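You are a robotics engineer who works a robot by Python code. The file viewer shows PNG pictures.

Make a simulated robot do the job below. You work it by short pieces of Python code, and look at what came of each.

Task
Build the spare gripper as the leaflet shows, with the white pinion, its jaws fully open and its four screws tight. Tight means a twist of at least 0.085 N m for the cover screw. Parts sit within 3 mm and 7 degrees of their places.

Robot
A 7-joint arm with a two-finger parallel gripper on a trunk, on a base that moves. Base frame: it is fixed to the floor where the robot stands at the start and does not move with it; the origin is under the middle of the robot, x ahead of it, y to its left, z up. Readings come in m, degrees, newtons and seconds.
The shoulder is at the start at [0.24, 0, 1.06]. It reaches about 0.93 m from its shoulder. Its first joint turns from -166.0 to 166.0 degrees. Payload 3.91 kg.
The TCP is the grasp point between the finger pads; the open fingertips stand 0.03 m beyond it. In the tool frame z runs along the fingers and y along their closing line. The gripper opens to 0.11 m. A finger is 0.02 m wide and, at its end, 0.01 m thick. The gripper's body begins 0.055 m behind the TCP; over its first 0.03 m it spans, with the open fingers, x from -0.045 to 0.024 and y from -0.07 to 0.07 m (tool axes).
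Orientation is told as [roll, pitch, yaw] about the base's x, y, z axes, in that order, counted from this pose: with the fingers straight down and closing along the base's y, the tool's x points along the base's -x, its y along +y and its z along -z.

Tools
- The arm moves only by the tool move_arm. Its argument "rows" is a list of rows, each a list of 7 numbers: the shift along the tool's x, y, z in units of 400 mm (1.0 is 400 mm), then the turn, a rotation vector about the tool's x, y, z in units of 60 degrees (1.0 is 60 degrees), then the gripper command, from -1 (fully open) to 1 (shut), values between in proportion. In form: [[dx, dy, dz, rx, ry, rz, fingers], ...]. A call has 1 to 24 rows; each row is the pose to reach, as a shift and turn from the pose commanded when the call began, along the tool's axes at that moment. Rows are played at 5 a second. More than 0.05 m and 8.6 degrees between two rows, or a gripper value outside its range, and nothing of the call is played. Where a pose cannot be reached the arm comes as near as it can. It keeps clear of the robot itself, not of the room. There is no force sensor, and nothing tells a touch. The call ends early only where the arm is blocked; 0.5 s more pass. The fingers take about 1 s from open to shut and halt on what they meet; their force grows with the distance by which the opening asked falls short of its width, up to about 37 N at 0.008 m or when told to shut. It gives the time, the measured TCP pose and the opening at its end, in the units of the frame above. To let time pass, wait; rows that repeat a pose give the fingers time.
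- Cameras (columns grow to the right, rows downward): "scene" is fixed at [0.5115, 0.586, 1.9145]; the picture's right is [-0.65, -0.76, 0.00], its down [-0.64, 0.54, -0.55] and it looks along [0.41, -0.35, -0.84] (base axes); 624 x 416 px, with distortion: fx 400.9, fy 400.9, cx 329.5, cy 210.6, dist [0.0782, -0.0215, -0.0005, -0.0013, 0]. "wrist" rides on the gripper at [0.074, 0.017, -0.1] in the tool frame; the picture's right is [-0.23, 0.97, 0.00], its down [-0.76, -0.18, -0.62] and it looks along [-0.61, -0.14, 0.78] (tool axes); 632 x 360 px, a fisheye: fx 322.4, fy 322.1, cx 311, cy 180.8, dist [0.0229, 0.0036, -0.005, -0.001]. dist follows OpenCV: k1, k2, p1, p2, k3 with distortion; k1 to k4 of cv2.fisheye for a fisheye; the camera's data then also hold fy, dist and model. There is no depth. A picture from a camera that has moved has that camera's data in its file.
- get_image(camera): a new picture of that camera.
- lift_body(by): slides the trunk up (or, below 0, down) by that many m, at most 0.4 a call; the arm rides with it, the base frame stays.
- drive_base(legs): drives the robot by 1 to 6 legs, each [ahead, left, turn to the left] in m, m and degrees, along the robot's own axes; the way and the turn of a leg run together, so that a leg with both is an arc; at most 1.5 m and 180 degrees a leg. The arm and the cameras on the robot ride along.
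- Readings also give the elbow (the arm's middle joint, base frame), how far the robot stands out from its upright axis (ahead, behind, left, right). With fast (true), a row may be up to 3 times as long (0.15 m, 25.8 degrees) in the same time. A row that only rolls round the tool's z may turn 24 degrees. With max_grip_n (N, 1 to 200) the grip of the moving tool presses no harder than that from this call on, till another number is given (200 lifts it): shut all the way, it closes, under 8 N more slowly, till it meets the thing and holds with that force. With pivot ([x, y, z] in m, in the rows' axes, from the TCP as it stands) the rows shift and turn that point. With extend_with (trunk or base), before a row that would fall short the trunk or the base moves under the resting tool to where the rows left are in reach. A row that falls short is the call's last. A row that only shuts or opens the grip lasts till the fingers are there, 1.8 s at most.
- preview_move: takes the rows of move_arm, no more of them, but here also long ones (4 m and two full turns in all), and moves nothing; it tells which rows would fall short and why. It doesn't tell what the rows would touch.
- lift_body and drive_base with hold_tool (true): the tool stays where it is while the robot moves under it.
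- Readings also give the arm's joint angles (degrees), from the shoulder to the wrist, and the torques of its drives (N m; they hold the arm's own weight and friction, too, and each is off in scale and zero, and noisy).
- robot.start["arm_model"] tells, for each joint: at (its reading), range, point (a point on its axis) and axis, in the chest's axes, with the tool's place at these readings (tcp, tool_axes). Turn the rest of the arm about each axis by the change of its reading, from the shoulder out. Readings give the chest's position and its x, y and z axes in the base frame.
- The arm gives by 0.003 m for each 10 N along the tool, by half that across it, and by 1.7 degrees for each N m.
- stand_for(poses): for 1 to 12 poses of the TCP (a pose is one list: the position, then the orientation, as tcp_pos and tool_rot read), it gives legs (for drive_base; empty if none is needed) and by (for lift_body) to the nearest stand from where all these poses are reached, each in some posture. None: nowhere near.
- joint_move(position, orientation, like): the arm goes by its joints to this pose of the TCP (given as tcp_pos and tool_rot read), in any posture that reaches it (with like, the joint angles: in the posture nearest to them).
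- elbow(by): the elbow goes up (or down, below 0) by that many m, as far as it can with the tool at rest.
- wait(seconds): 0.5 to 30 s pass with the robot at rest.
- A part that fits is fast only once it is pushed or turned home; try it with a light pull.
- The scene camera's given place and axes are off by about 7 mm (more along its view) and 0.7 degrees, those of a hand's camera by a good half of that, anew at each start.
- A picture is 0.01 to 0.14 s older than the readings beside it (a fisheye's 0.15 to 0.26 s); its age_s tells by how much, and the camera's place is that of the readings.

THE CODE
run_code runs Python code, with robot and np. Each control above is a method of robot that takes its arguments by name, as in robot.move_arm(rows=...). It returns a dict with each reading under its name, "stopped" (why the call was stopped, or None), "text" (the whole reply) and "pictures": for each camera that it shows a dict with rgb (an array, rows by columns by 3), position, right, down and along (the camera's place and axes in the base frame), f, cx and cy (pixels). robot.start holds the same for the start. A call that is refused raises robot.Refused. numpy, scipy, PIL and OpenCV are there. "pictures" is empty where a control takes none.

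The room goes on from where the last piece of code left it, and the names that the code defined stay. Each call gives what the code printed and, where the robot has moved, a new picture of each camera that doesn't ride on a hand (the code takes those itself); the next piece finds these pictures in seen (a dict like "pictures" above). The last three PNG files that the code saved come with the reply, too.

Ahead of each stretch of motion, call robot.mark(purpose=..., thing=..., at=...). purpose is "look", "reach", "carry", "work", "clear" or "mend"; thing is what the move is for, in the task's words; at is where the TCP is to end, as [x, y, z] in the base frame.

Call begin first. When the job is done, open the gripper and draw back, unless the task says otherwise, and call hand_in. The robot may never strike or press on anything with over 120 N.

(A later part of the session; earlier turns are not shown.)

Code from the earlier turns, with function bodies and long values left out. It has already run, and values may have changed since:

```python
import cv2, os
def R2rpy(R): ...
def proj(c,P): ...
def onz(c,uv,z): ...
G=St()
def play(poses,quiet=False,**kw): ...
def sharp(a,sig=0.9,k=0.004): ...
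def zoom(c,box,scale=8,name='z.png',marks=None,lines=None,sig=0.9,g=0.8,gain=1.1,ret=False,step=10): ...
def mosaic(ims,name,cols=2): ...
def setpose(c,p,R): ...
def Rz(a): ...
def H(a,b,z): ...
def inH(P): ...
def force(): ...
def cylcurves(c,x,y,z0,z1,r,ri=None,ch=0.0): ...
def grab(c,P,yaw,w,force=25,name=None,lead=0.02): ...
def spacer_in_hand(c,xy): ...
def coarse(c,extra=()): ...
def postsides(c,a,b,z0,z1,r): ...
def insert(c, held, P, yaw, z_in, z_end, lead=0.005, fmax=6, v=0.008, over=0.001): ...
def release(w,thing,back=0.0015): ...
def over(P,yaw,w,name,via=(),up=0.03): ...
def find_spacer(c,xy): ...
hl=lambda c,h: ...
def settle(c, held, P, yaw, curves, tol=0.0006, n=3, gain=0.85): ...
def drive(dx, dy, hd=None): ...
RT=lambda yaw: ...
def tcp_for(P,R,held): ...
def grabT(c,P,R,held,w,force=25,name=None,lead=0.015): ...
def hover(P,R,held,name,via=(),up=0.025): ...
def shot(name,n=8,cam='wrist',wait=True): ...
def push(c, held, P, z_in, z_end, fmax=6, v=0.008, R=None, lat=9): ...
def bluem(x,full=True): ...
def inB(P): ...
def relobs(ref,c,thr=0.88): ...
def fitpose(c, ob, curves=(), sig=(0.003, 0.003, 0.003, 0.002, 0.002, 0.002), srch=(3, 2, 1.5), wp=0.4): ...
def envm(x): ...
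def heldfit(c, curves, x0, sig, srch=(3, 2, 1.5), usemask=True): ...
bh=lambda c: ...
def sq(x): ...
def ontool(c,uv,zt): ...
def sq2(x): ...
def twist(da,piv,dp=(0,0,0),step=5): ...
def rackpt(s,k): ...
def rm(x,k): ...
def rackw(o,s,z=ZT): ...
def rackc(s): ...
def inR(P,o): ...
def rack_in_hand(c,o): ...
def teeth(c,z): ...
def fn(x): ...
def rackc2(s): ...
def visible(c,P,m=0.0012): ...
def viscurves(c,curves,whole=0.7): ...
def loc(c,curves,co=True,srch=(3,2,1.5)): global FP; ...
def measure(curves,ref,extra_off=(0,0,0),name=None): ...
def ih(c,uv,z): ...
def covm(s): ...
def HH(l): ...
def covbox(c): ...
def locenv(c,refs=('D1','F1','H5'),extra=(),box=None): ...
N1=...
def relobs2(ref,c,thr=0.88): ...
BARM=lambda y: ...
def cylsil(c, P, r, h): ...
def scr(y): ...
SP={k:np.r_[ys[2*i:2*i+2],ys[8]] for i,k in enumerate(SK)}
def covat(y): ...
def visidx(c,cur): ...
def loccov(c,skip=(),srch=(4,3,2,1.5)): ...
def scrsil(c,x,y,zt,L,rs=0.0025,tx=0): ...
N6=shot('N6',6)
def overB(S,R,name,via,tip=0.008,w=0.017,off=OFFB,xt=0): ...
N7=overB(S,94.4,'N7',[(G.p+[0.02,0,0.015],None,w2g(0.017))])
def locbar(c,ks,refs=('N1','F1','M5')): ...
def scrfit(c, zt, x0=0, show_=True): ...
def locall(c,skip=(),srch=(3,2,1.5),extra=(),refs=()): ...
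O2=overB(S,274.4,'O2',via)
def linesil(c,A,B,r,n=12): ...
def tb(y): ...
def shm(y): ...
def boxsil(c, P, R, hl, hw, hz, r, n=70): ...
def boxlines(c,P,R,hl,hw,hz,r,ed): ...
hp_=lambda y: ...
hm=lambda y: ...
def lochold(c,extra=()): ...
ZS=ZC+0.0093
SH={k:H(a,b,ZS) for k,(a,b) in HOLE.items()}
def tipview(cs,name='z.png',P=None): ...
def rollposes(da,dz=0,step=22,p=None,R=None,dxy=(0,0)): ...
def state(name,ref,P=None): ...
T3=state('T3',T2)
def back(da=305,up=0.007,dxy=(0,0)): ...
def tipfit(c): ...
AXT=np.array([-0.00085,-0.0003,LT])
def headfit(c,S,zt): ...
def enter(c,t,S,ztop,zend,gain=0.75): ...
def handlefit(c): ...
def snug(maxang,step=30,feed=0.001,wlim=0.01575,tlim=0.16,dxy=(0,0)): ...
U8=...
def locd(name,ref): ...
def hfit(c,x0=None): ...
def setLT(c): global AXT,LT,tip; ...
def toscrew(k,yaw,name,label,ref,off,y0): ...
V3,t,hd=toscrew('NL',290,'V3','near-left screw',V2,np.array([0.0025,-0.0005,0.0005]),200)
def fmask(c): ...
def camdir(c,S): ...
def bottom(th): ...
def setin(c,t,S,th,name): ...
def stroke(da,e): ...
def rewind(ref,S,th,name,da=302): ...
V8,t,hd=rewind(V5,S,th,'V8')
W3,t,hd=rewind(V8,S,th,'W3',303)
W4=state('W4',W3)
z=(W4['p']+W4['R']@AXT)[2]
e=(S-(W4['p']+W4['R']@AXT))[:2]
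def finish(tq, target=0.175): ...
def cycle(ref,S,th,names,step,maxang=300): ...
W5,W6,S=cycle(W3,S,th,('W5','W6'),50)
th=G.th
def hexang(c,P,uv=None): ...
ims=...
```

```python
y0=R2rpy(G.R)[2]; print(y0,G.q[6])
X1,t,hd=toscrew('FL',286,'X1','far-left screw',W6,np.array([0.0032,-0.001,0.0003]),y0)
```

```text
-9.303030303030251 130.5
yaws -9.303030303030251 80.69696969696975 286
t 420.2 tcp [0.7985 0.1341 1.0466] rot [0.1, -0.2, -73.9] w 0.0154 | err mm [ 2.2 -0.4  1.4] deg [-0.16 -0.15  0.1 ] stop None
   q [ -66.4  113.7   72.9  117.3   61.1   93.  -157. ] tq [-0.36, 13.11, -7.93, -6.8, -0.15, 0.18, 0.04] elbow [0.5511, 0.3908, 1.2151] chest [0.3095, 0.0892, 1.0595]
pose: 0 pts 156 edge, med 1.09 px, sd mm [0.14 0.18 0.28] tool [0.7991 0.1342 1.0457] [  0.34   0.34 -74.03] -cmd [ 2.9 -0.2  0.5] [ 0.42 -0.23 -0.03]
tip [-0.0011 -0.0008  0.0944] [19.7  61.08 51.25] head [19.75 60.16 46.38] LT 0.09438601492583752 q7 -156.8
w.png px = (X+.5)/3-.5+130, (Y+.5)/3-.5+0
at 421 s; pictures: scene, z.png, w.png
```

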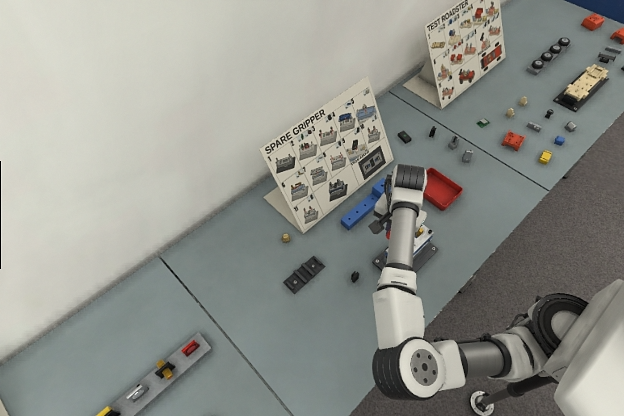

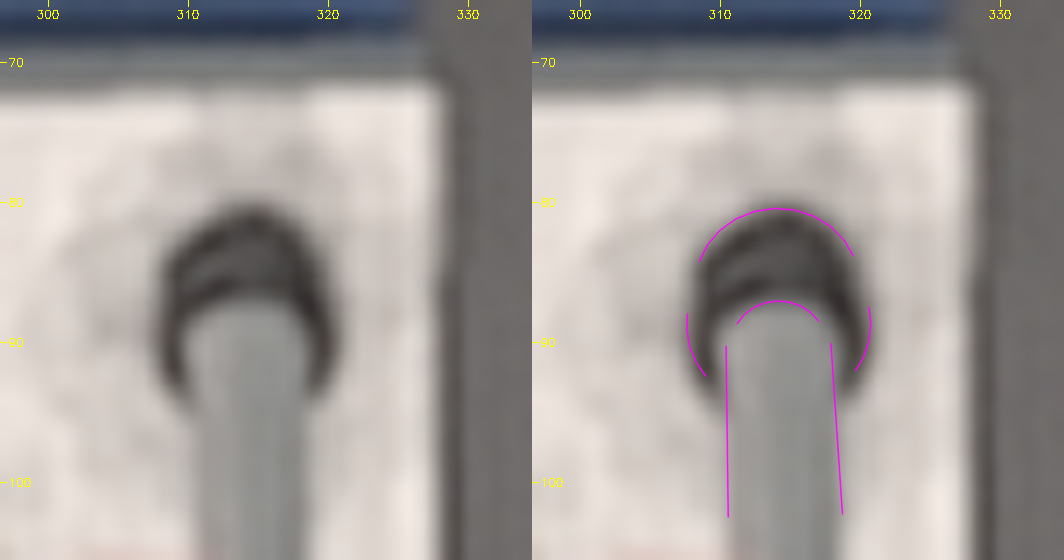

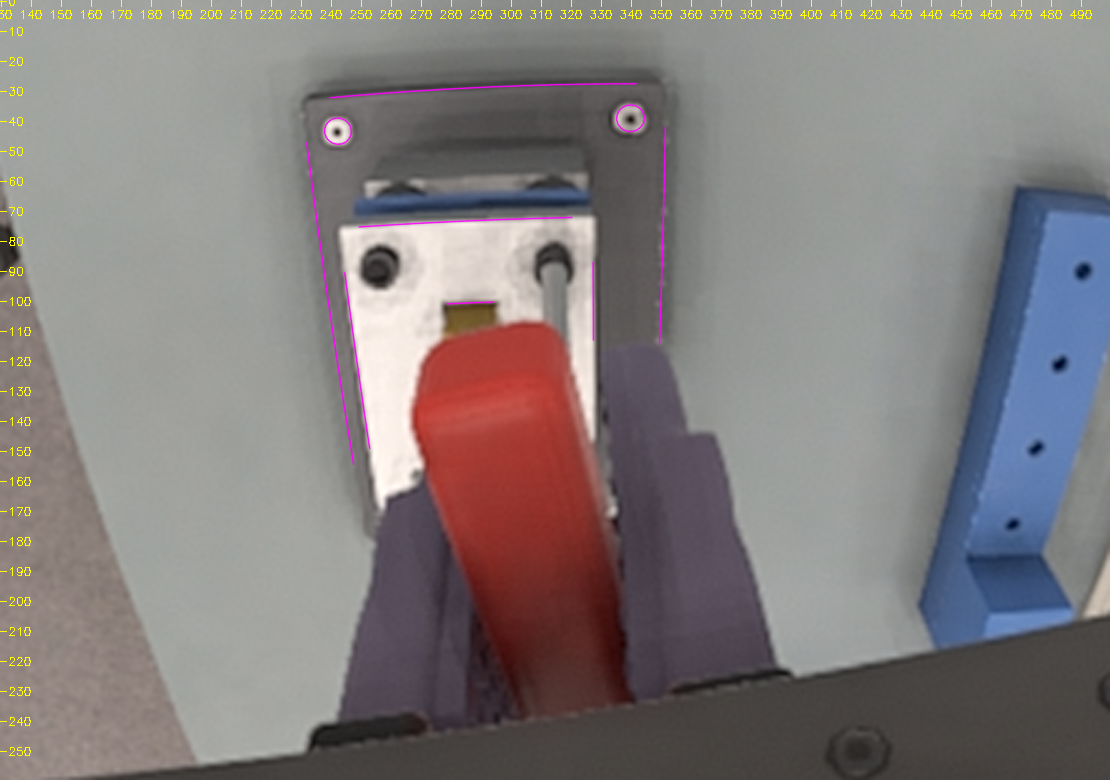

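```python
S=hd-0.0004*camdir(X1,hd); th=0
X2,e,h=setin(X1,t,S,th,'X2')
if h<0.0035:
    stroke(328,e); th+=328
    inhex=(G.mp-G.p)[2]<0.0026
    X3,t,hd=rewind(X1,S,th,'X3',303 if inhex else 319); S=(S+hd)/2
    X4,e,h=setin(X3,t,S,th,'X4'); tipview([X2,X3,X4]); print(inhex)
else: tipview([X1,X2])
```

```text
push N [-0.3  1.3 -5.8] dtq [-0.67 -0.97  1.87  1.26  0.15  0.23  0.  ]
pose: 0 pts 146 edge, med 1.11 px, sd mm [0.14 0.17 0.28] tool [0.7984 0.1324 1.0398] [  0.63   0.4  -74.05] -cmd [ 2.  -1.2  3. ] [ 0.56 -0.5  -0.05]
  tip [19.74 59.85 45.39] w 0.0154 q7 -157.0 tq7 0.01
  above socket bottom mm 2.71
stroke 328 w 0.0154 tq7 -0.04 q7 165.2 z-cmd 4.4 t 426.1
   push N [-1.1  0.3 -4. ] dtq [ 0.2   0.12  1.5   1.83  0.03  0.21 -0.08]
pose: 0 pts 144 edge, med 0.29 px, sd mm [0.15 0.17 0.27] tool [0.7986 0.1322 1.0433] [  0.47   0.84 -82.99] -cmd [ 2.2 -1.3 -0.3] [ 0.89 -0.36  0.01]
  tip [19.64 60.3  48.9 ] w 0.0154 q7 -148.1 tq7 0.05
  tip [-1.16 -0.82 94.16] [19.14 59.96 49.12] head [19.38 59.71 45.65]
   push N [-1.  -0.8 -4.6] dtq [ 0.4  -0.25  1.83  0.82 -0.33 -0.03 -0.03]
pose: 0 pts 133 edge, med 0.37 px, sd mm [0.14 0.17 0.28] tool [0.7987 0.1323 1.0389] [  0.63   1.09 -83.1 ] -cmd [ 2.  -1.1  2.3] [ 1.16 -0.5  -0.11]
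  tip [19.97 60.73 44.68] w 0.0154 q7 -148.2 tq7 0.0
  above socket bottom mm 2.73
False
at 432 s; pictures: scene, z.png
```

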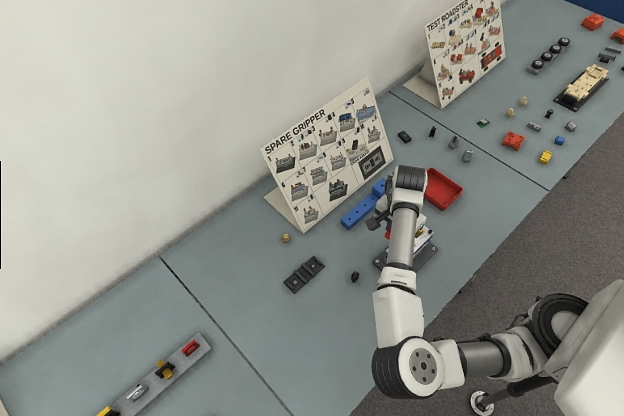

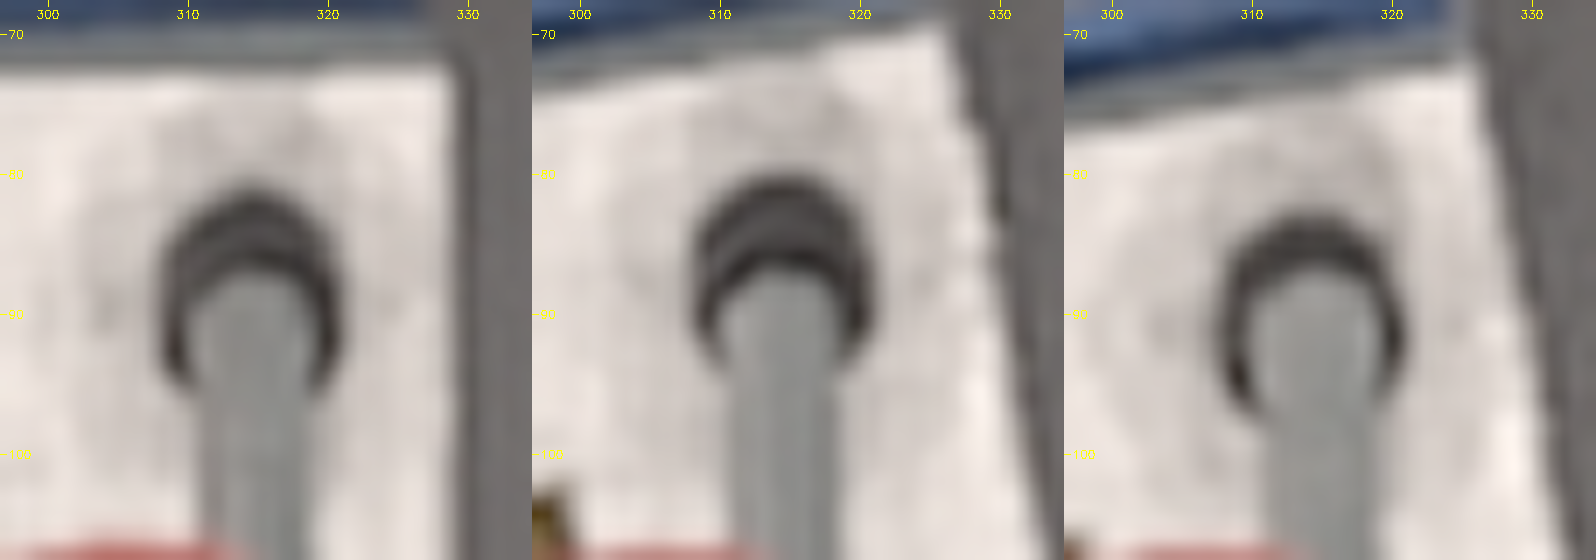

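```python
def reloc(c,off):
    setpose(c,c['cp']+off,c['cR']); locall(c,skip=(4,5,6,7),srch=(5,4,3,2,1.5))
def state(name,ref,P=None):
    c=shot(name,10); reloc(c,ref['p']-ref['cp']); print('  tip',np.round(inH(c['p']+c['R']@AXT)*1e3,2),'w',G.r['grip_width'],'q7',G.q[6],'tq7',G.r['joint torques'][6]); return c
for k in ('V2','W4','W6','X2','X3','X4'):
    c=globals()[k]; reloc(c,c['p']-c['cp']); setLT(c); t=tipfit(c); kk={'V':'FR','W':'NL','X':'FL'}[k[0]]; hd=headfit(c,SH[kk],{'V':0.943,'W':0.944,'X':0.9457}[k[0]]); hd=hd-0.0004*camdir(c,hd)
    print(k,'tip',np.round(inH(c['p']+c['R']@t)*1e3,2),'head',np.round(inH(hd)*1e3,2),'tcp z',c['tp'][2],np.round(R2rpy(c['tR']),1))
zoom(X4,(200,0,420,160),5,'w.png',lines=[proj(X4,l) for l in X4['cv']])
```

```text
pose: 0 pts 244 edge, med 1.17 px, sd mm [0.11 0.14 0.14] tool [0.8084 0.0118 1.0338] [   0.16    0.22 -153.79] -cmd [ 3.1 -2.   2.3] [-0.12 -0.42  0.28]
V2 tip [ 18.82 -60.84  39.12] head [ 19.78 -60.84  42.98] tcp z 1.035 [   0.3   -0.2 -153.9]
pose: 0 pts 181 edge, med 1.50 px, sd mm [0.14 0.14 0.25] tool [0.7587 0.129  1.0358] [  0.36   0.37 -92.25] -cmd [ 2.6 -0.9  2. ] [ 0.36 -0.38 -0.25]
W4 tip [-21.08  59.03  41.2 ] head [-20.68  59.69  43.98] tcp z 1.0362 [  0.1  -0.2 -92.3]
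pose: 0 pts 172 edge, med 1.37 px, sd mm [0.16 0.2  0.38] tool [0.7592 0.1296 1.0338] [  0.19   0.34 -89.1 ] -cmd [ 2.9 -1.  -0. ] [ 0.34 -0.19 -0.1 ]
W6 tip [-19.94  62.56  39.23] head [-20.48  60.01  43.98] tcp z 1.0353 [ -0.1  -0.2 -89.2]
pose: 0 pts 150 edge, med 1.48 px, sd mm [0.14 0.18 0.28] tool [0.7987 0.1329 1.0402] [  0.48   0.25 -74.07] -cmd [ 2.3 -0.6  3.4] [ 0.37 -0.39 -0.07]
X2 tip [19.57 59.57 45.8 ] head [19.75 59.58 45.68] tcp z 1.0415 [  0.1  -0.2 -74.2]
pose: 0 pts 147 edge, med 1.88 px, sd mm [0.15 0.18 0.27] tool [0.7991 0.1328 1.0437] [  0.27   0.65 -83.04] -cmd [ 2.7 -0.7  0.1] [ 0.68 -0.19 -0.04]
X3 tip [19.34 60.19 49.47] head [19.54 59.8  45.68] tcp z 1.0446 [ -0.1   0.2 -83.2]
pose: 0 pts 140 edge, med 2.51 px, sd mm [0.15 0.18 0.29] tool [0.7998 0.1337 1.0401] [  0.19   0.67 -83.25] -cmd [3.1 0.3 3.5] [ 0.69 -0.1  -0.25]
X4 tip [20.11 61.07 45.93] head [19.77 59.93 45.68] tcp z 1.0399 [  0.2   0.4 -83.2]
w.png px = (X+.5)/5-.5+200, (Y+.5)/5-.5+0
at 432 s; pictures: w.png
```

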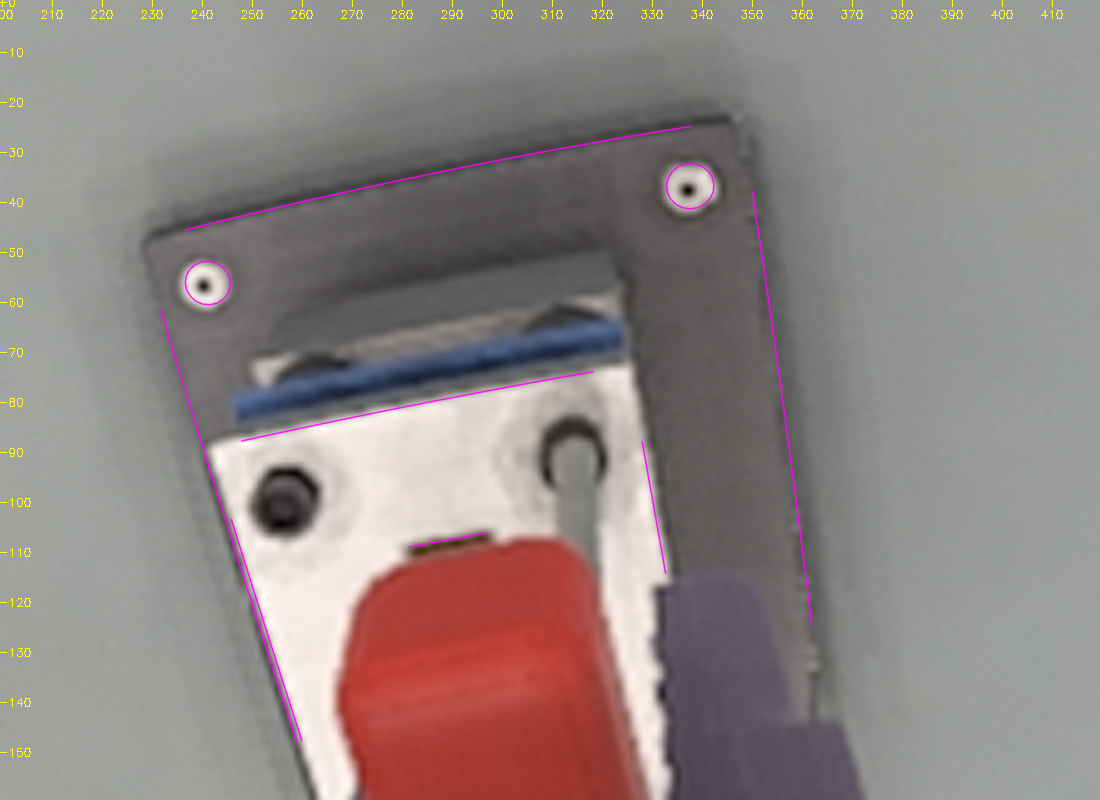

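```python
def reseat(d,da=0,dz=0):
    p=G.p.copy(); R=G.R.copy(); R2=Rz(da)@R; d=np.r_[d,0]
    ps=[(p+[0,0,0.003],R,G.g),(p+[0,0,0.0055],R,G.g),(p+d/2+[0,0,0.0055],R,G.g)]
    if da: ps+=[(p+d/2+[0,0,0.0055],Rz(da/2)@R,G.g),(p+d/2+[0,0,0.0055],R2,G.g)]
    ps+=[(p+d+[0,0,0.0055],R2,G.g),(p+d+[0,0,0.0035],R2,G.g),(p+d+[0,0,0.0017+dz/2],R2,G.g),(p+d+[0,0,dz],R2,G.g)]
    play(ps,quiet=True); force()
reseat(np.array([-0.0002,-0.0008]))
X5=state('X5',X3); z=(X5['p']+X5['R']@AXT)[2]; print('above bottom',z-bottom(th)); tipview([X4,X5])
```

```text
push N [ 0.1  1.1 -1.7] dtq [-0.77 -0.25  0.56  0.46  0.16  0.12  0.01]
pose: 0 pts 142 edge, med 1.03 px, sd mm [0.14 0.17 0.28] tool [0.7994 0.1323 1.0385] [  0.08   0.55 -83.33] -cmd [ 2.9 -0.3  2. ] [ 0.55 -0.02 -0.33]
  tip [19.79 59.78 44.43] w 0.0154 q7 -148.3 tq7 -0.01
above bottom 0.0024796958650992185
at 434 s; pictures: scene, z.png
```

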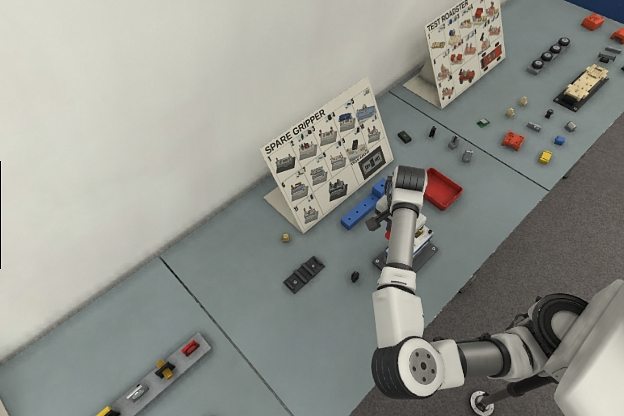

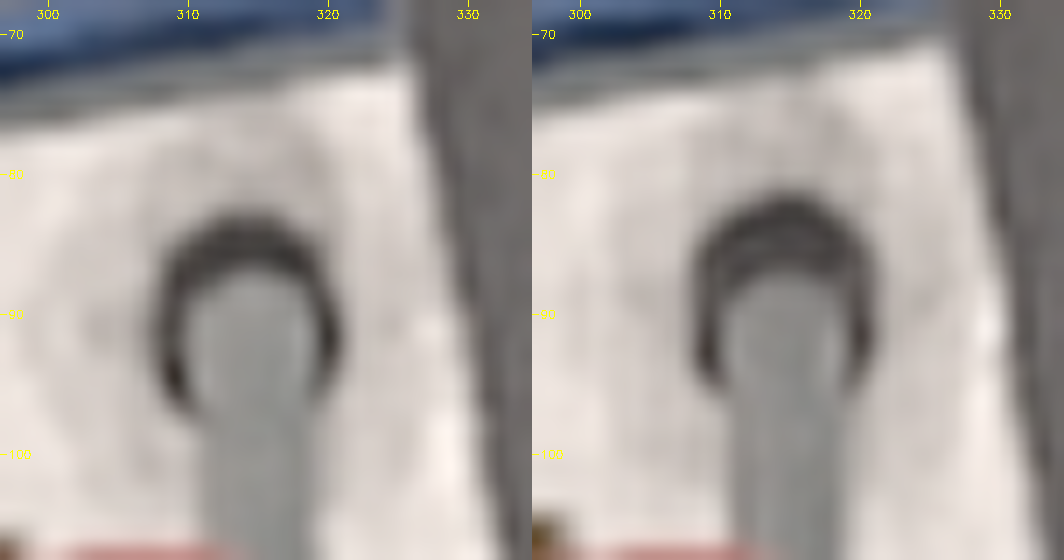

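```python
def stroke(da,e,dz=0):
    ps=rollposes(-da,-0.0008*da/360,22); n=len(ps)
    ps=[(p+np.r_[e*0.7,-dz]*min(1,(i+1)/4),R,g) for i,(p,R,g) in enumerate(ps)]
    play(ps,quiet=True); print('stroke',da,'w',G.r['grip_width'],'tq7',G.r['joint torques'][6],'q7',G.q[6],'z-cmd',round((G.mp-G.p)[2]*1e3,1),'t',G.r['clock']); F=force()
    return (G.mp-G.p)[2]<0.0028 and F[2]>-3.5
S=H(0.0197,0.0598,ZS); e=(S-(X5['p']+X5['R']@AXT))[:2]
inhex=stroke(316,e,0.0008); th+=316; print(inhex)
X6,t,hd=rewind(X3,S,th,'X6',303 if inhex else 318); S=(2*S+hd)/3
X7,e,h=setin(X6,t,S,th,'X7'); tipview([X5,X6,X7])
```

```text
stroke 316 w 0.0154 tq7 0.06 q7 162.9 z-cmd 2.7 t 438.0
   push N [ 0.2 -1.2 -4.9] dtq [ 0.66 -0.12  1.73  1.48  0.06 -0.21  0.01]
False
pose: 0 pts 145 edge, med 0.39 px, sd mm [0.15 0.17 0.27] tool [0.7991 0.1306 1.0432] [  0.36   0.48 -81.1 ] -cmd [ 2.6 -2.   0.6] [ 0.53 -0.28 -0.11]
  tip [19.78 58.06 49.1 ] w 0.0154 q7 -151.1 tq7 0.04
  tip [-0.79  0.05 93.97] [20.13 58.15 49.22] head [19.66 59.69 44.95]
   push N [0.6 1.2 0.1] dtq [-0.34 -0.23  0.02 -0.4   0.24  0.17  0.  ]
pose: 0 pts 137 edge, med 1.72 px, sd mm [0.14 0.17 0.27] tool [0.799  0.1328 1.0356] [  0.35   0.33 -81.11] -cmd [ 2.9 -0.9  0.8] [ 0.38 -0.29 -0.11]
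  tip [19.86 59.96 41.64] w 0.0154 q7 -150.9 tq7 0.01
  above socket bottom mm 0.4
at 444 s; pictures: scene, z.png
```

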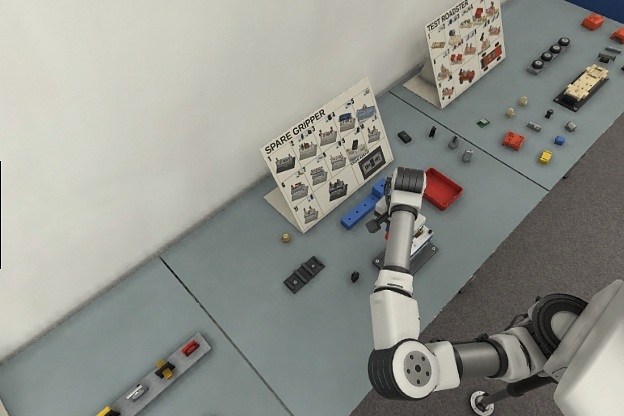

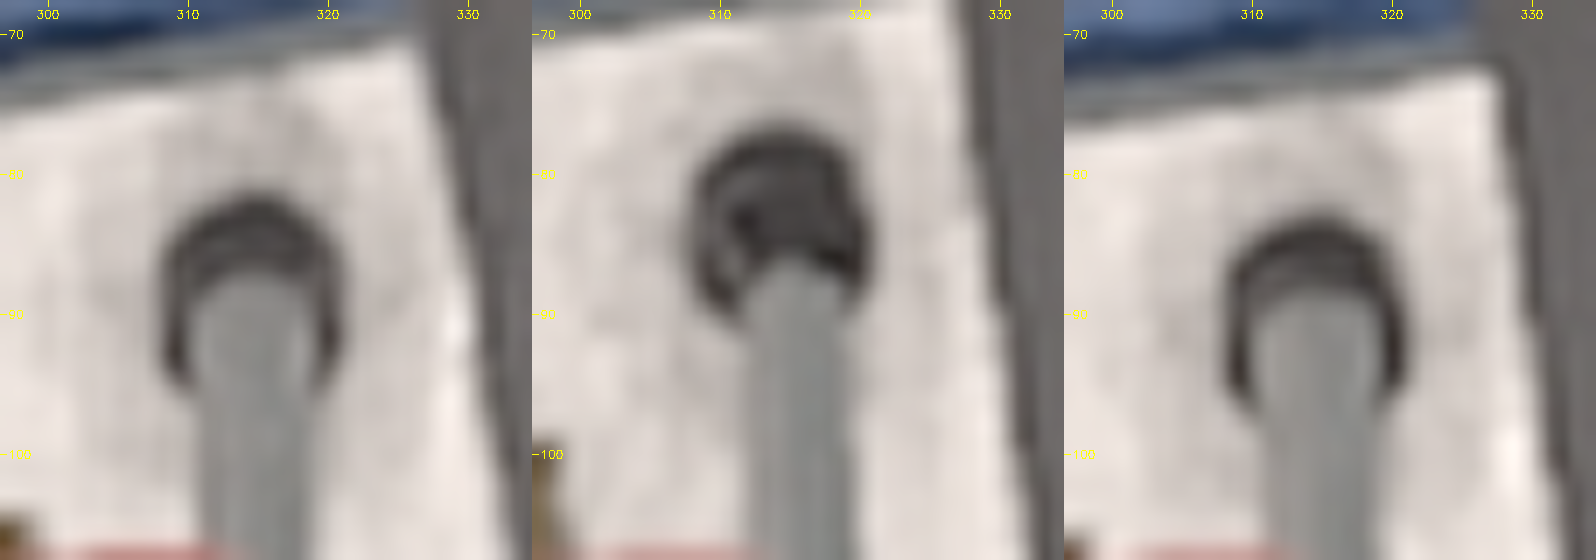

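```python
stroke(318,e,0.0003); th+=316
X8,t,hd=rewind(X6,S,th,'X8',303); S=(2*S+hd)/3
X9,e,h=setin(X8,t,S,th,'X9'); tipview([X8,X9])
if h<0.0029:
    stroke(303,e,0.0003); th+=300
print(th)
```

```text
stroke 318 w 0.0154 tq7 -0.03 q7 162.5 z-cmd 1.9 t 447.9
   push N [-0.6  0.2  0.5] dtq [ 0.05  0.74 -0.12  1.04  0.08  0.12 -0.07]
pose: 0 pts 133 edge, med 2.46 px, sd mm [0.16 0.18 0.31] tool [0.7992 0.1335 1.0422] [  0.26   0.57 -96.27] -cmd [3.2 0.  0.9] [ 0.54 -0.32 -0.27]
  tip [19.97 61.07 48.17] w 0.0154 q7 -136.2 tq7 0.04
  tip [-1.28 -0.81 93.96] [19.39 60.74 48.18] head [19.66 59.75 44.24]
   push N [-0.7 -1.2 -2.5] dtq [-0.03 -1.1   0.43  0.58 -0.32 -0.18 -0.08]
pose: 0 pts 131 edge, med 0.71 px, sd mm [0.15 0.16 0.28] tool [0.7994 0.1323 1.0344] [  0.2    0.51 -95.97] -cmd [ 3.3 -0.5  0.6] [ 0.49 -0.25  0.03]
  tip [20.04 59.76 40.44] w 0.0154 q7 -136.8 tq7 0.03
  above socket bottom mm -0.1
stroke 303 w 0.0154 tq7 0.02 q7 162.5 z-cmd 1.5 t 457.8
   push N [-0.6  0.3 -0. ] dtq [-0.3  -0.04 -0.28  1.01  0.05  0.09 -0.02]
1260
at 458 s; pictures: scene, z.png
```

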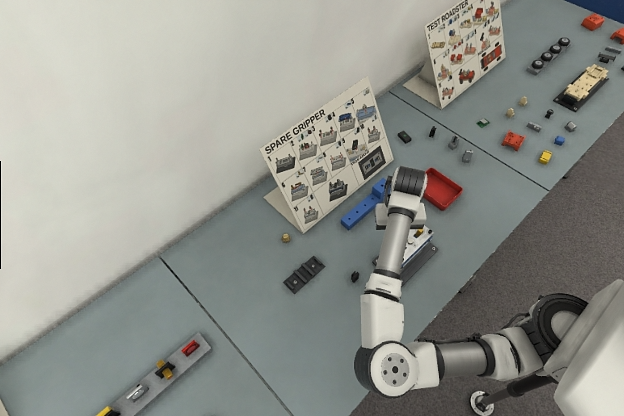

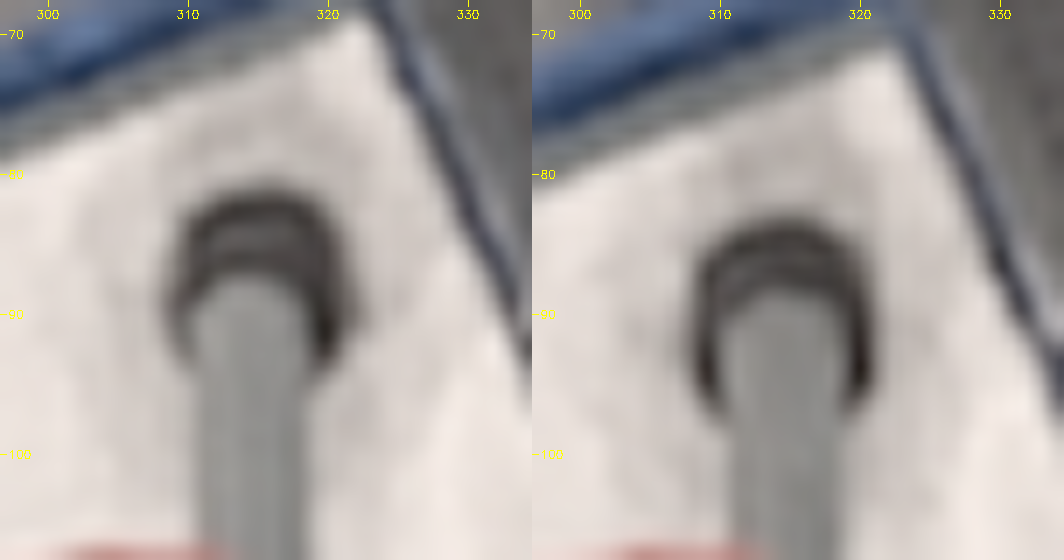

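```python
def last(ref,S,th,names,first=135,maxang=307):
    a,t,hd=rewind(ref,S,th,names[0],303); S=(2*S+hd)/3
    F=enter(a,t,S,ZS-0.0008*th/360,max(bottom(th),0.9392)-0.0003,gain=0.68); b=state(names[1],a); z=(b['p']+b['R']@AXT)[2]; print('above tight',round((z-0.9392)*1e3,2)); tipview([a,b])
    e=(S-(b['p']+b['R']@AXT))[:2]; hit=None; G.th=th
    if z-max(bottom(th),0.9392)<0.0016:
        if first: stroke(first,e); G.th+=first; e=e*0; hit=G.r['joint torques'][6]>0.075
        if not hit:
            d,hit=snug(maxang-first,43,dxy=e*0.7,tlim=0.075); G.th+=d
        if hit: hit=finish(G.r['joint torques'][6])
    print('th',G.th,'tight',hit); return a,b,S
Y1,Y2,S=last(X8,S,th,('Y1','Y2')); th=G.th
```

```text
pose: 0 pts 134 edge, med 0.94 px, sd mm [0.15 0.17 0.3 ] tool [0.7999 0.1315 1.0408] [  0.33   0.55 -96.08] -cmd [ 4.  -1.3  0.4] [ 0.52 -0.39 -0.08]
  tip [20.64 58.91 46.82] w 0.0154 q7 -135.5 tq7 0.05
  tip [-1.08 -0.43 94.03] [20.47 58.71 46.74] head [19.75 59.78 43.58]
   push N [-0.3 -0.2 -2.6] dtq [-0.1  -0.35  0.8   0.66 -0.08 -0.03 -0.08]
pose: 0 pts 131 edge, med 1.06 px, sd mm [0.15 0.17 0.28] tool [0.7989 0.1325 1.0338] [  0.31   0.48 -96.23] -cmd [ 3.5 -1.   0.5] [ 0.45 -0.36 -0.23]
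  tip [19.67 59.89 39.71] w 0.0154 q7 -135.6 tq7 0.01
above tight 0.54
stroke 135 w 0.0154 tq7 0.01 q7 -4.5 z-cmd 1.4 t 466.1
   push N [0.1 0.  2.7] dtq [ 0.34  0.73 -0.92  0.04  0.13  0.05 -0.04]
43 w 0.0154 tq7 -0.03 lag -0.0 z 1.0343 q7 38.5 t 467.6
86 w 0.0154 tq7 0.0 lag -0.1 z 1.0337 q7 81.9 t 468.6
129 w 0.0154 tq7 0.18 lag -0.0 z 1.0337 q7 124.7 t 469.7
   tq7 0.18 w 0.0154
th 1524 tight True
at 470 s; pictures: scene, z.png
```

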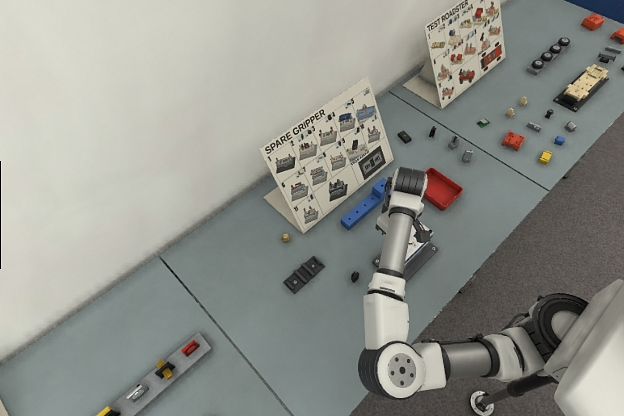

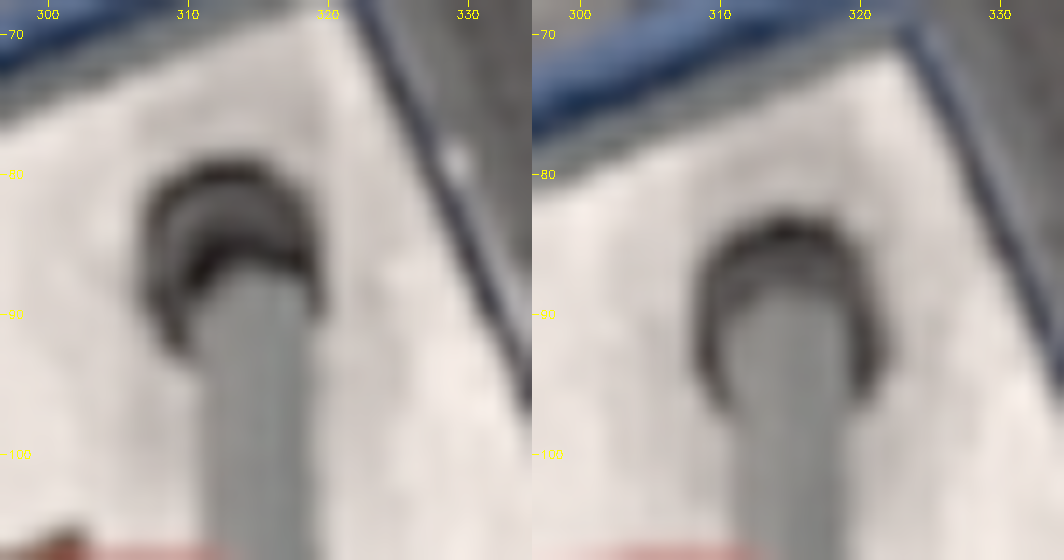

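```python
play([(G.p,Rz(-7)@G.R,G.g)],quiet=True); print('tq7',G.r['joint torques'][6],G.r['grip_width'])
if G.r['joint torques'][6]>0.14:
    y0=R2rpy(G.R)[2]; print(y0,G.q[6])
    Y3,t,hd=toscrew('NR',270,'Y3','near-right screw',Y2,np.array([0.003,-0.001,0.0003]),y0)
```

```text
tq7 0.17 0.0154
-6.999999999999982 131.4
yaws -6.999999999999982 83.00000000000001 270
t 476.2 tcp [0.7681 0.0105 1.0475] rot [0.0, -0.4, -90.2] w 0.0154 | err mm [ 1.9 -1.2  2.9] deg [-0.4  0.  -0.2] stop None
   q [ -50.3  114.1   70.8  121.2   59.5   92.3 -161.2] tq [-0.98, 12.11, -8.06, -6.56, -0.2, 0.14, 0.01] elbow [0.6247, 0.3439, 1.2206] chest [0.309, 0.0897, 1.0601]
pose: 0 pts 104 edge, med 1.16 px, sd mm [0.17 0.2  0.24] tool [0.7685 0.0099 1.0453] [ -0.02  -0.01 -90.07] -cmd [ 2.3 -1.8  0.7] [-0.01  0.02 -0.07]
tip [-0.0017  0.0004  0.0942] [-20.08 -61.59  51.11] head [-20.27 -59.94  46.38] LT 0.09418774692058564 q7 -161.1
w.png px = (X+.5)/3-.5+130, (Y+.5)/3-.5+0
at 477 s; pictures: scene, z.png, w.png
```

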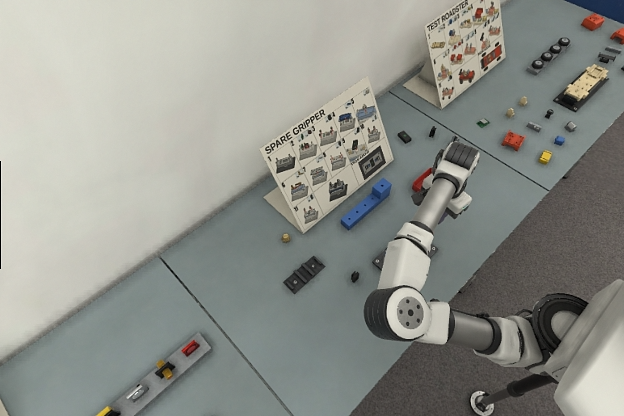

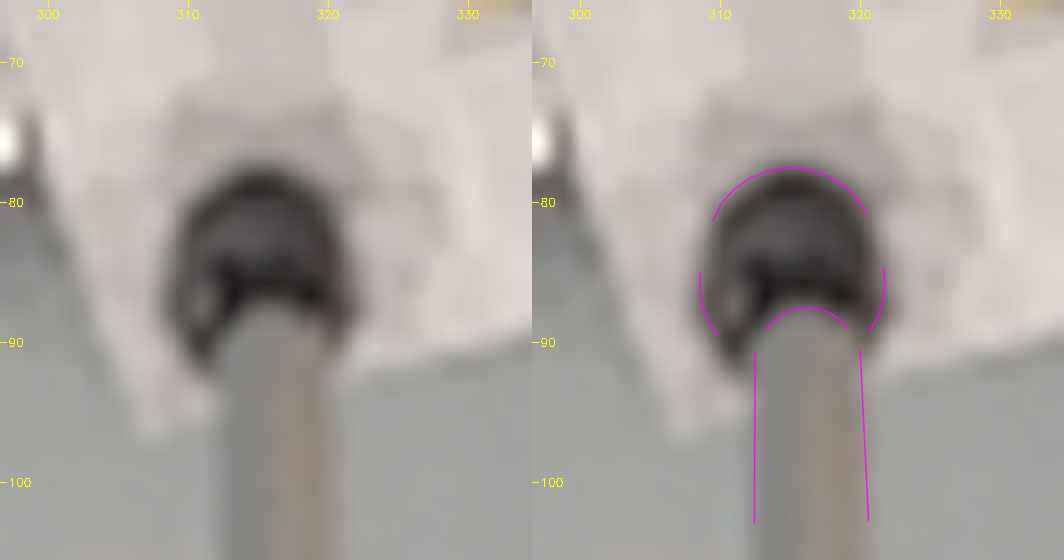

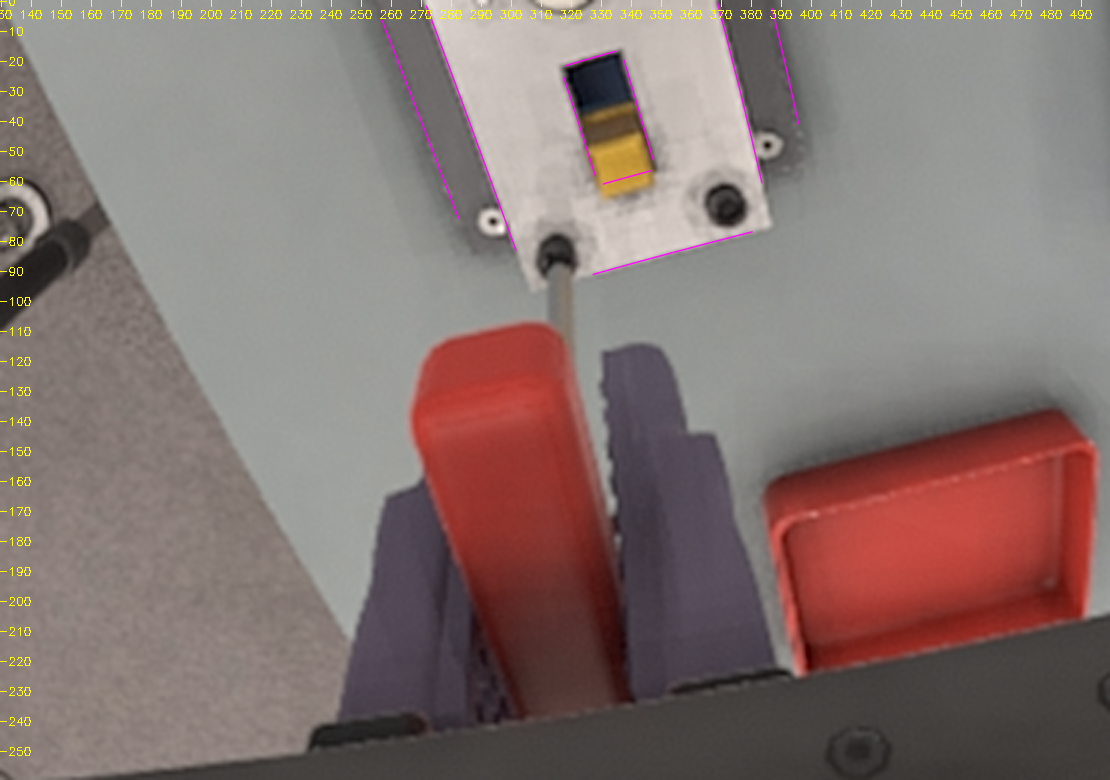

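```python
S=hd-0.0004*camdir(Y3,hd); th=0
Y4,e,h=setin(Y3,t,S,th,'Y4')
if h<0.0033:
    inhex=stroke(328,e); th+=328; print(inhex)
    Y5,t,hd=rewind(Y3,S,th,'Y5',303 if inhex else 327); S=(S+hd)/2
    Y6,e,h=setin(Y5,t,S,th,'Y6'); tipview([Y4,Y5,Y6])
else: tipview([Y3,Y4])
```

```text
push N [0.2 0.5 0.3] dtq [ 0.4   0.83  0.27  0.    0.14  0.17 -0.06]
pose: 0 pts 110 edge, med 0.54 px, sd mm [0.15 0.18 0.22] tool [0.7685 0.0111 1.0367] [  0.02  -0.01 -90.1 ] -cmd [ 2.5 -1.4  0.3] [-0.01 -0.02 -0.1 ]
  tip [-20.68 -59.53  42.48] w 0.0154 q7 -161.2 tq7 0.0
  above socket bottom mm -0.19
stroke 328 w 0.0154 tq7 -0.02 q7 160.1 z-cmd 0.4 t 482.2
   push N [-1.   0.8  1.4] dtq [ 0.05  1.47 -0.22  1.33  0.04  0.21 -0.05]
True
pose: 0 pts 143 edge, med 0.82 px, sd mm [0.14 0.16 0.25] tool [0.7688 0.011  1.0434] [  -0.06    0.07 -115.11] -cmd [ 2.7 -1.   0.2] [ 0.09  0.03 -0.11]
  tip [-20.68 -59.26  49.2 ] w 0.0154 q7 -137.5 tq7 0.03
  tip [-0.51 -0.59 94.09] [-20.77 -58.82  49.3 ] head [-20.47 -60.39  45.65]
   push N [0.7 0.2 0.3] dtq [ 0.29  0.55  0.24 -0.37  0.17  0.06 -0.08]
pose: 0 pts 149 edge, med 0.87 px, sd mm [0.12 0.15 0.23] tool [0.7695 0.0091 1.0374] [  -0.26    0.04 -114.83] -cmd [ 3.  -1.8  1.4] [0.14 0.22 0.17]
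  tip [-20.51 -61.03  43.26] w 0.0154 q7 -138.3 tq7 0.01
  above socket bottom mm 1.31
at 489 s; pictures: scene, z.png
```

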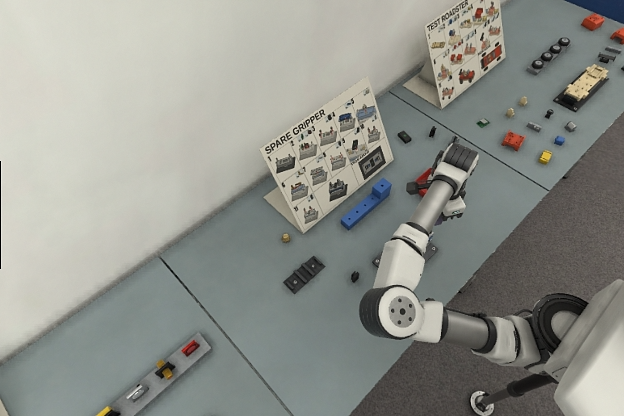

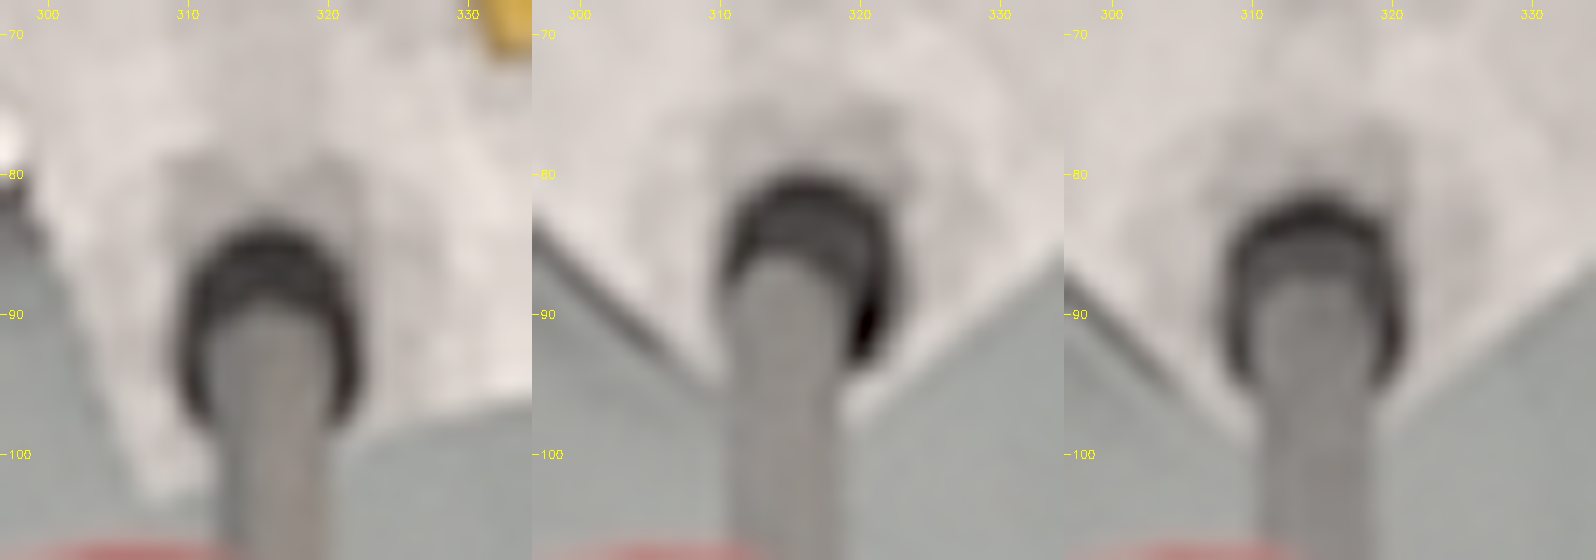

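```python
ref=Y5; ims=[]
for i in range(3):
    stroke(303,e,0.0003); th+=300
    if i==2 or G.r['joint torques'][6]>0.08: break
    a,t,hd=rewind(ref,S,th,'Z%d'%(2*i+1),303); S=(2*S+hd)/3; ref=a
    b,e,h=setin(a,t,S,th,'Z%d'%(2*i+2)); ims.append(b)
    if h>0.0029: print('not in'); break
tipview(ims); print(th)
```

```text
stroke 303 w 0.0154 tq7 0.0 q7 160.8 z-cmd 1.2 t 492.2
   push N [-0.8  0.7  0.7] dtq [ 0.15  0.84  0.04  0.58 -0.06  0.2  -0.03]
pose: 0 pts 146 edge, med 1.70 px, sd mm [0.12 0.16 0.24] tool [0.7707 0.0108 1.0424] [  -0.2    -0.14 -115.21] -cmd [ 4.1 -0.6 -0.1] [-0.04  0.24 -0.22]
  tip [-19.25 -59.74  48.32] w 0.0154 q7 -137.1 tq7 0.05
  tip [-0.54 -1.21 94.16] [-19.89 -59.02  48.25] head [-20.39 -60.53  44.98]
   push N [1.6 1.2 1.1] dtq [-0.89 -0.09 -0.43 -0.39  0.41  0.12  0.  ]
pose: 0 pts 135 edge, med 1.07 px, sd mm [0.14 0.15 0.23] tool [0.7696 0.0092 1.0367] [   0.12    0.15 -114.94] -cmd [ 3.4 -1.2  0.9] [ 0.08 -0.17  0.06]
  tip [-19.69 -61.14  42.48] w 0.0154 q7 -137.7 tq7 0.01
  above socket bottom mm 1.2
stroke 303 w 0.0154 tq7 0.04 q7 161.2 z-cmd 1.2 t 502.8
   push N [-1.6  1.7  3.5] dtq [-0.12  1.7  -0.85  1.05 -0.08  0.42 -0.01]
pose: 0 pts 150 edge, med 0.34 px, sd mm [0.13 0.16 0.24] tool [0.7701 0.0105 1.0424] [  -0.16   -0.03 -115.04] -cmd [ 4.4 -0.4  0.1] [ 0.04  0.16 -0.04]
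  tip [-19.7  -59.87  48.17] w 0.0154 q7 -137.5 tq7 0.03
  tip [-1.23 -0.73 94.21] [-20.27 -59.99  48.12] head [-20.39 -60.56  44.31]
   push N [ 0.8  0.1 -3.1] dtq [ 0.08 -0.85  0.91  0.13  0.17  0.03 -0.01]
pose: 0 pts 136 edge, med 1.21 px, sd mm [0.14 0.15 0.23] tool [0.769  0.0099 1.0367] [   0.22    0.14 -115.12] -cmd [ 3.4 -0.7  1.7] [ 0.04 -0.26 -0.12]
  tip [-20.11 -60.46  42.46] w 0.0154 q7 -137.7 tq7 0.0
  above socket bottom mm 1.85
stroke 303 w 0.0154 tq7 0.01 q7 160.9 z-cmd 0.9 t 512.5
   push N [-0.5  0.3  0.5] dtq [ 0.01  0.38 -0.36  1.03  0.06  0.08 -0.02]
1228
at 512 s; pictures: scene, z.png
```

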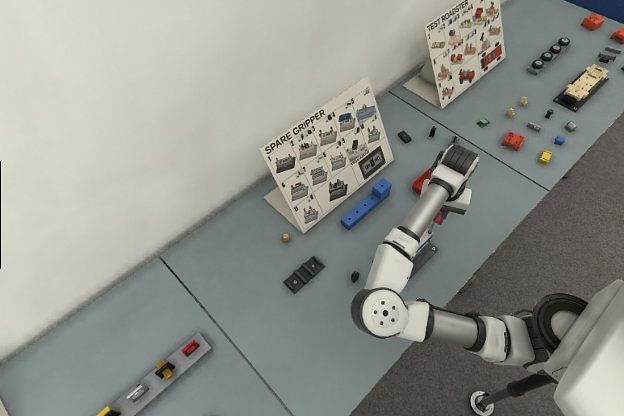

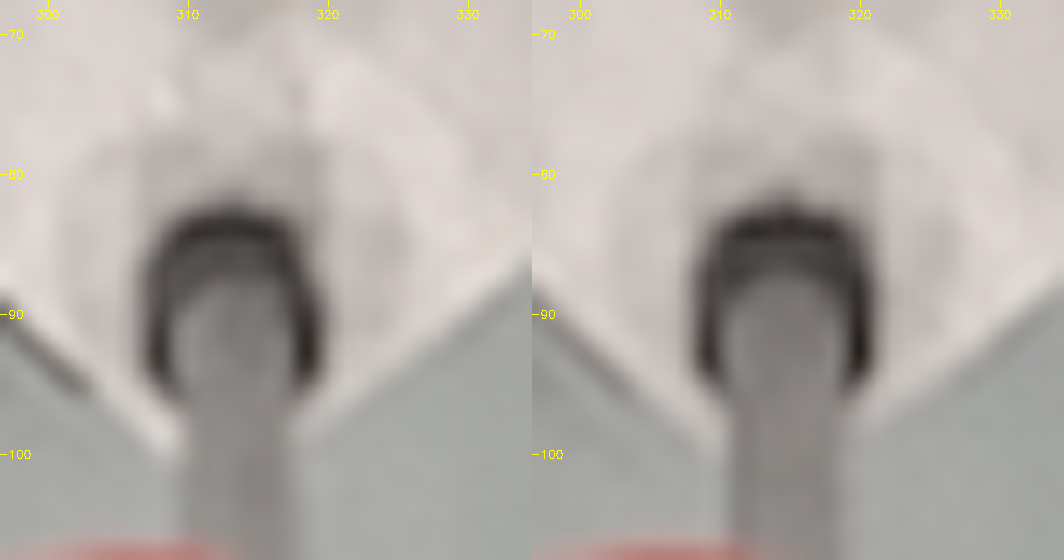

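```python
Z5,Z6,S=last(ref,S,th,('Z5','Z6'),first=135,maxang=308); th=G.th
```

```text
pose: 0 pts 135 edge, med 1.84 px, sd mm [0.14 0.16 0.24] tool [0.7683 0.0093 1.0421] [   0.07    0.13 -115.05] -cmd [ 2.9 -1.3  0.5] [ 0.09 -0.11 -0.05]
  tip [-21.09 -60.93  47.82] w 0.0154 q7 -137.1 tq7 0.05
  tip [-0.52 -0.61 94.12] [-21.19 -60.49  47.91] head [-20.33 -60.44  43.65]
   push N [ 1.   1.2 -0.7] dtq [-0.87  0.19  0.16  0.43  0.34  0.13 -0.04]
pose: 0 pts 152 edge, med 0.51 px, sd mm [0.11 0.15 0.22] tool [0.7694 0.0095 1.0344] [  -0.06   -0.01 -115.18] -cmd [ 3.4 -1.2  1.2] [ 0.01  0.06 -0.18]
  tip [-20.3  -60.94  40.28] w 0.0154 q7 -137.1 tq7 0.0
above tight 1.1
stroke 135 w 0.0154 tq7 0.0 q7 -6.3 z-cmd 2.5 t 520.7
   push N [-0.6  0.3 -1.5] dtq [-0.16  0.71  0.49  1.58  0.07  0.05 -0.05]
43 w 0.0154 tq7 -0.02 lag -0.0 z 1.0347 q7 36.4 t 521.7
86 w 0.0154 tq7 -0.02 lag -0.1 z 1.0341 q7 79.2 t 522.8
129 w 0.0154 tq7 0.02 lag -0.3 z 1.034 q7 122.6 t 523.9
172 w 0.0154 tq7 0.19 lag 0.1 z 1.0349 q7 163.7 t 524.9
   tq7 0.19 w 0.0154
th 1535 tight True
at 525 s; pictures: scene, z.png
```

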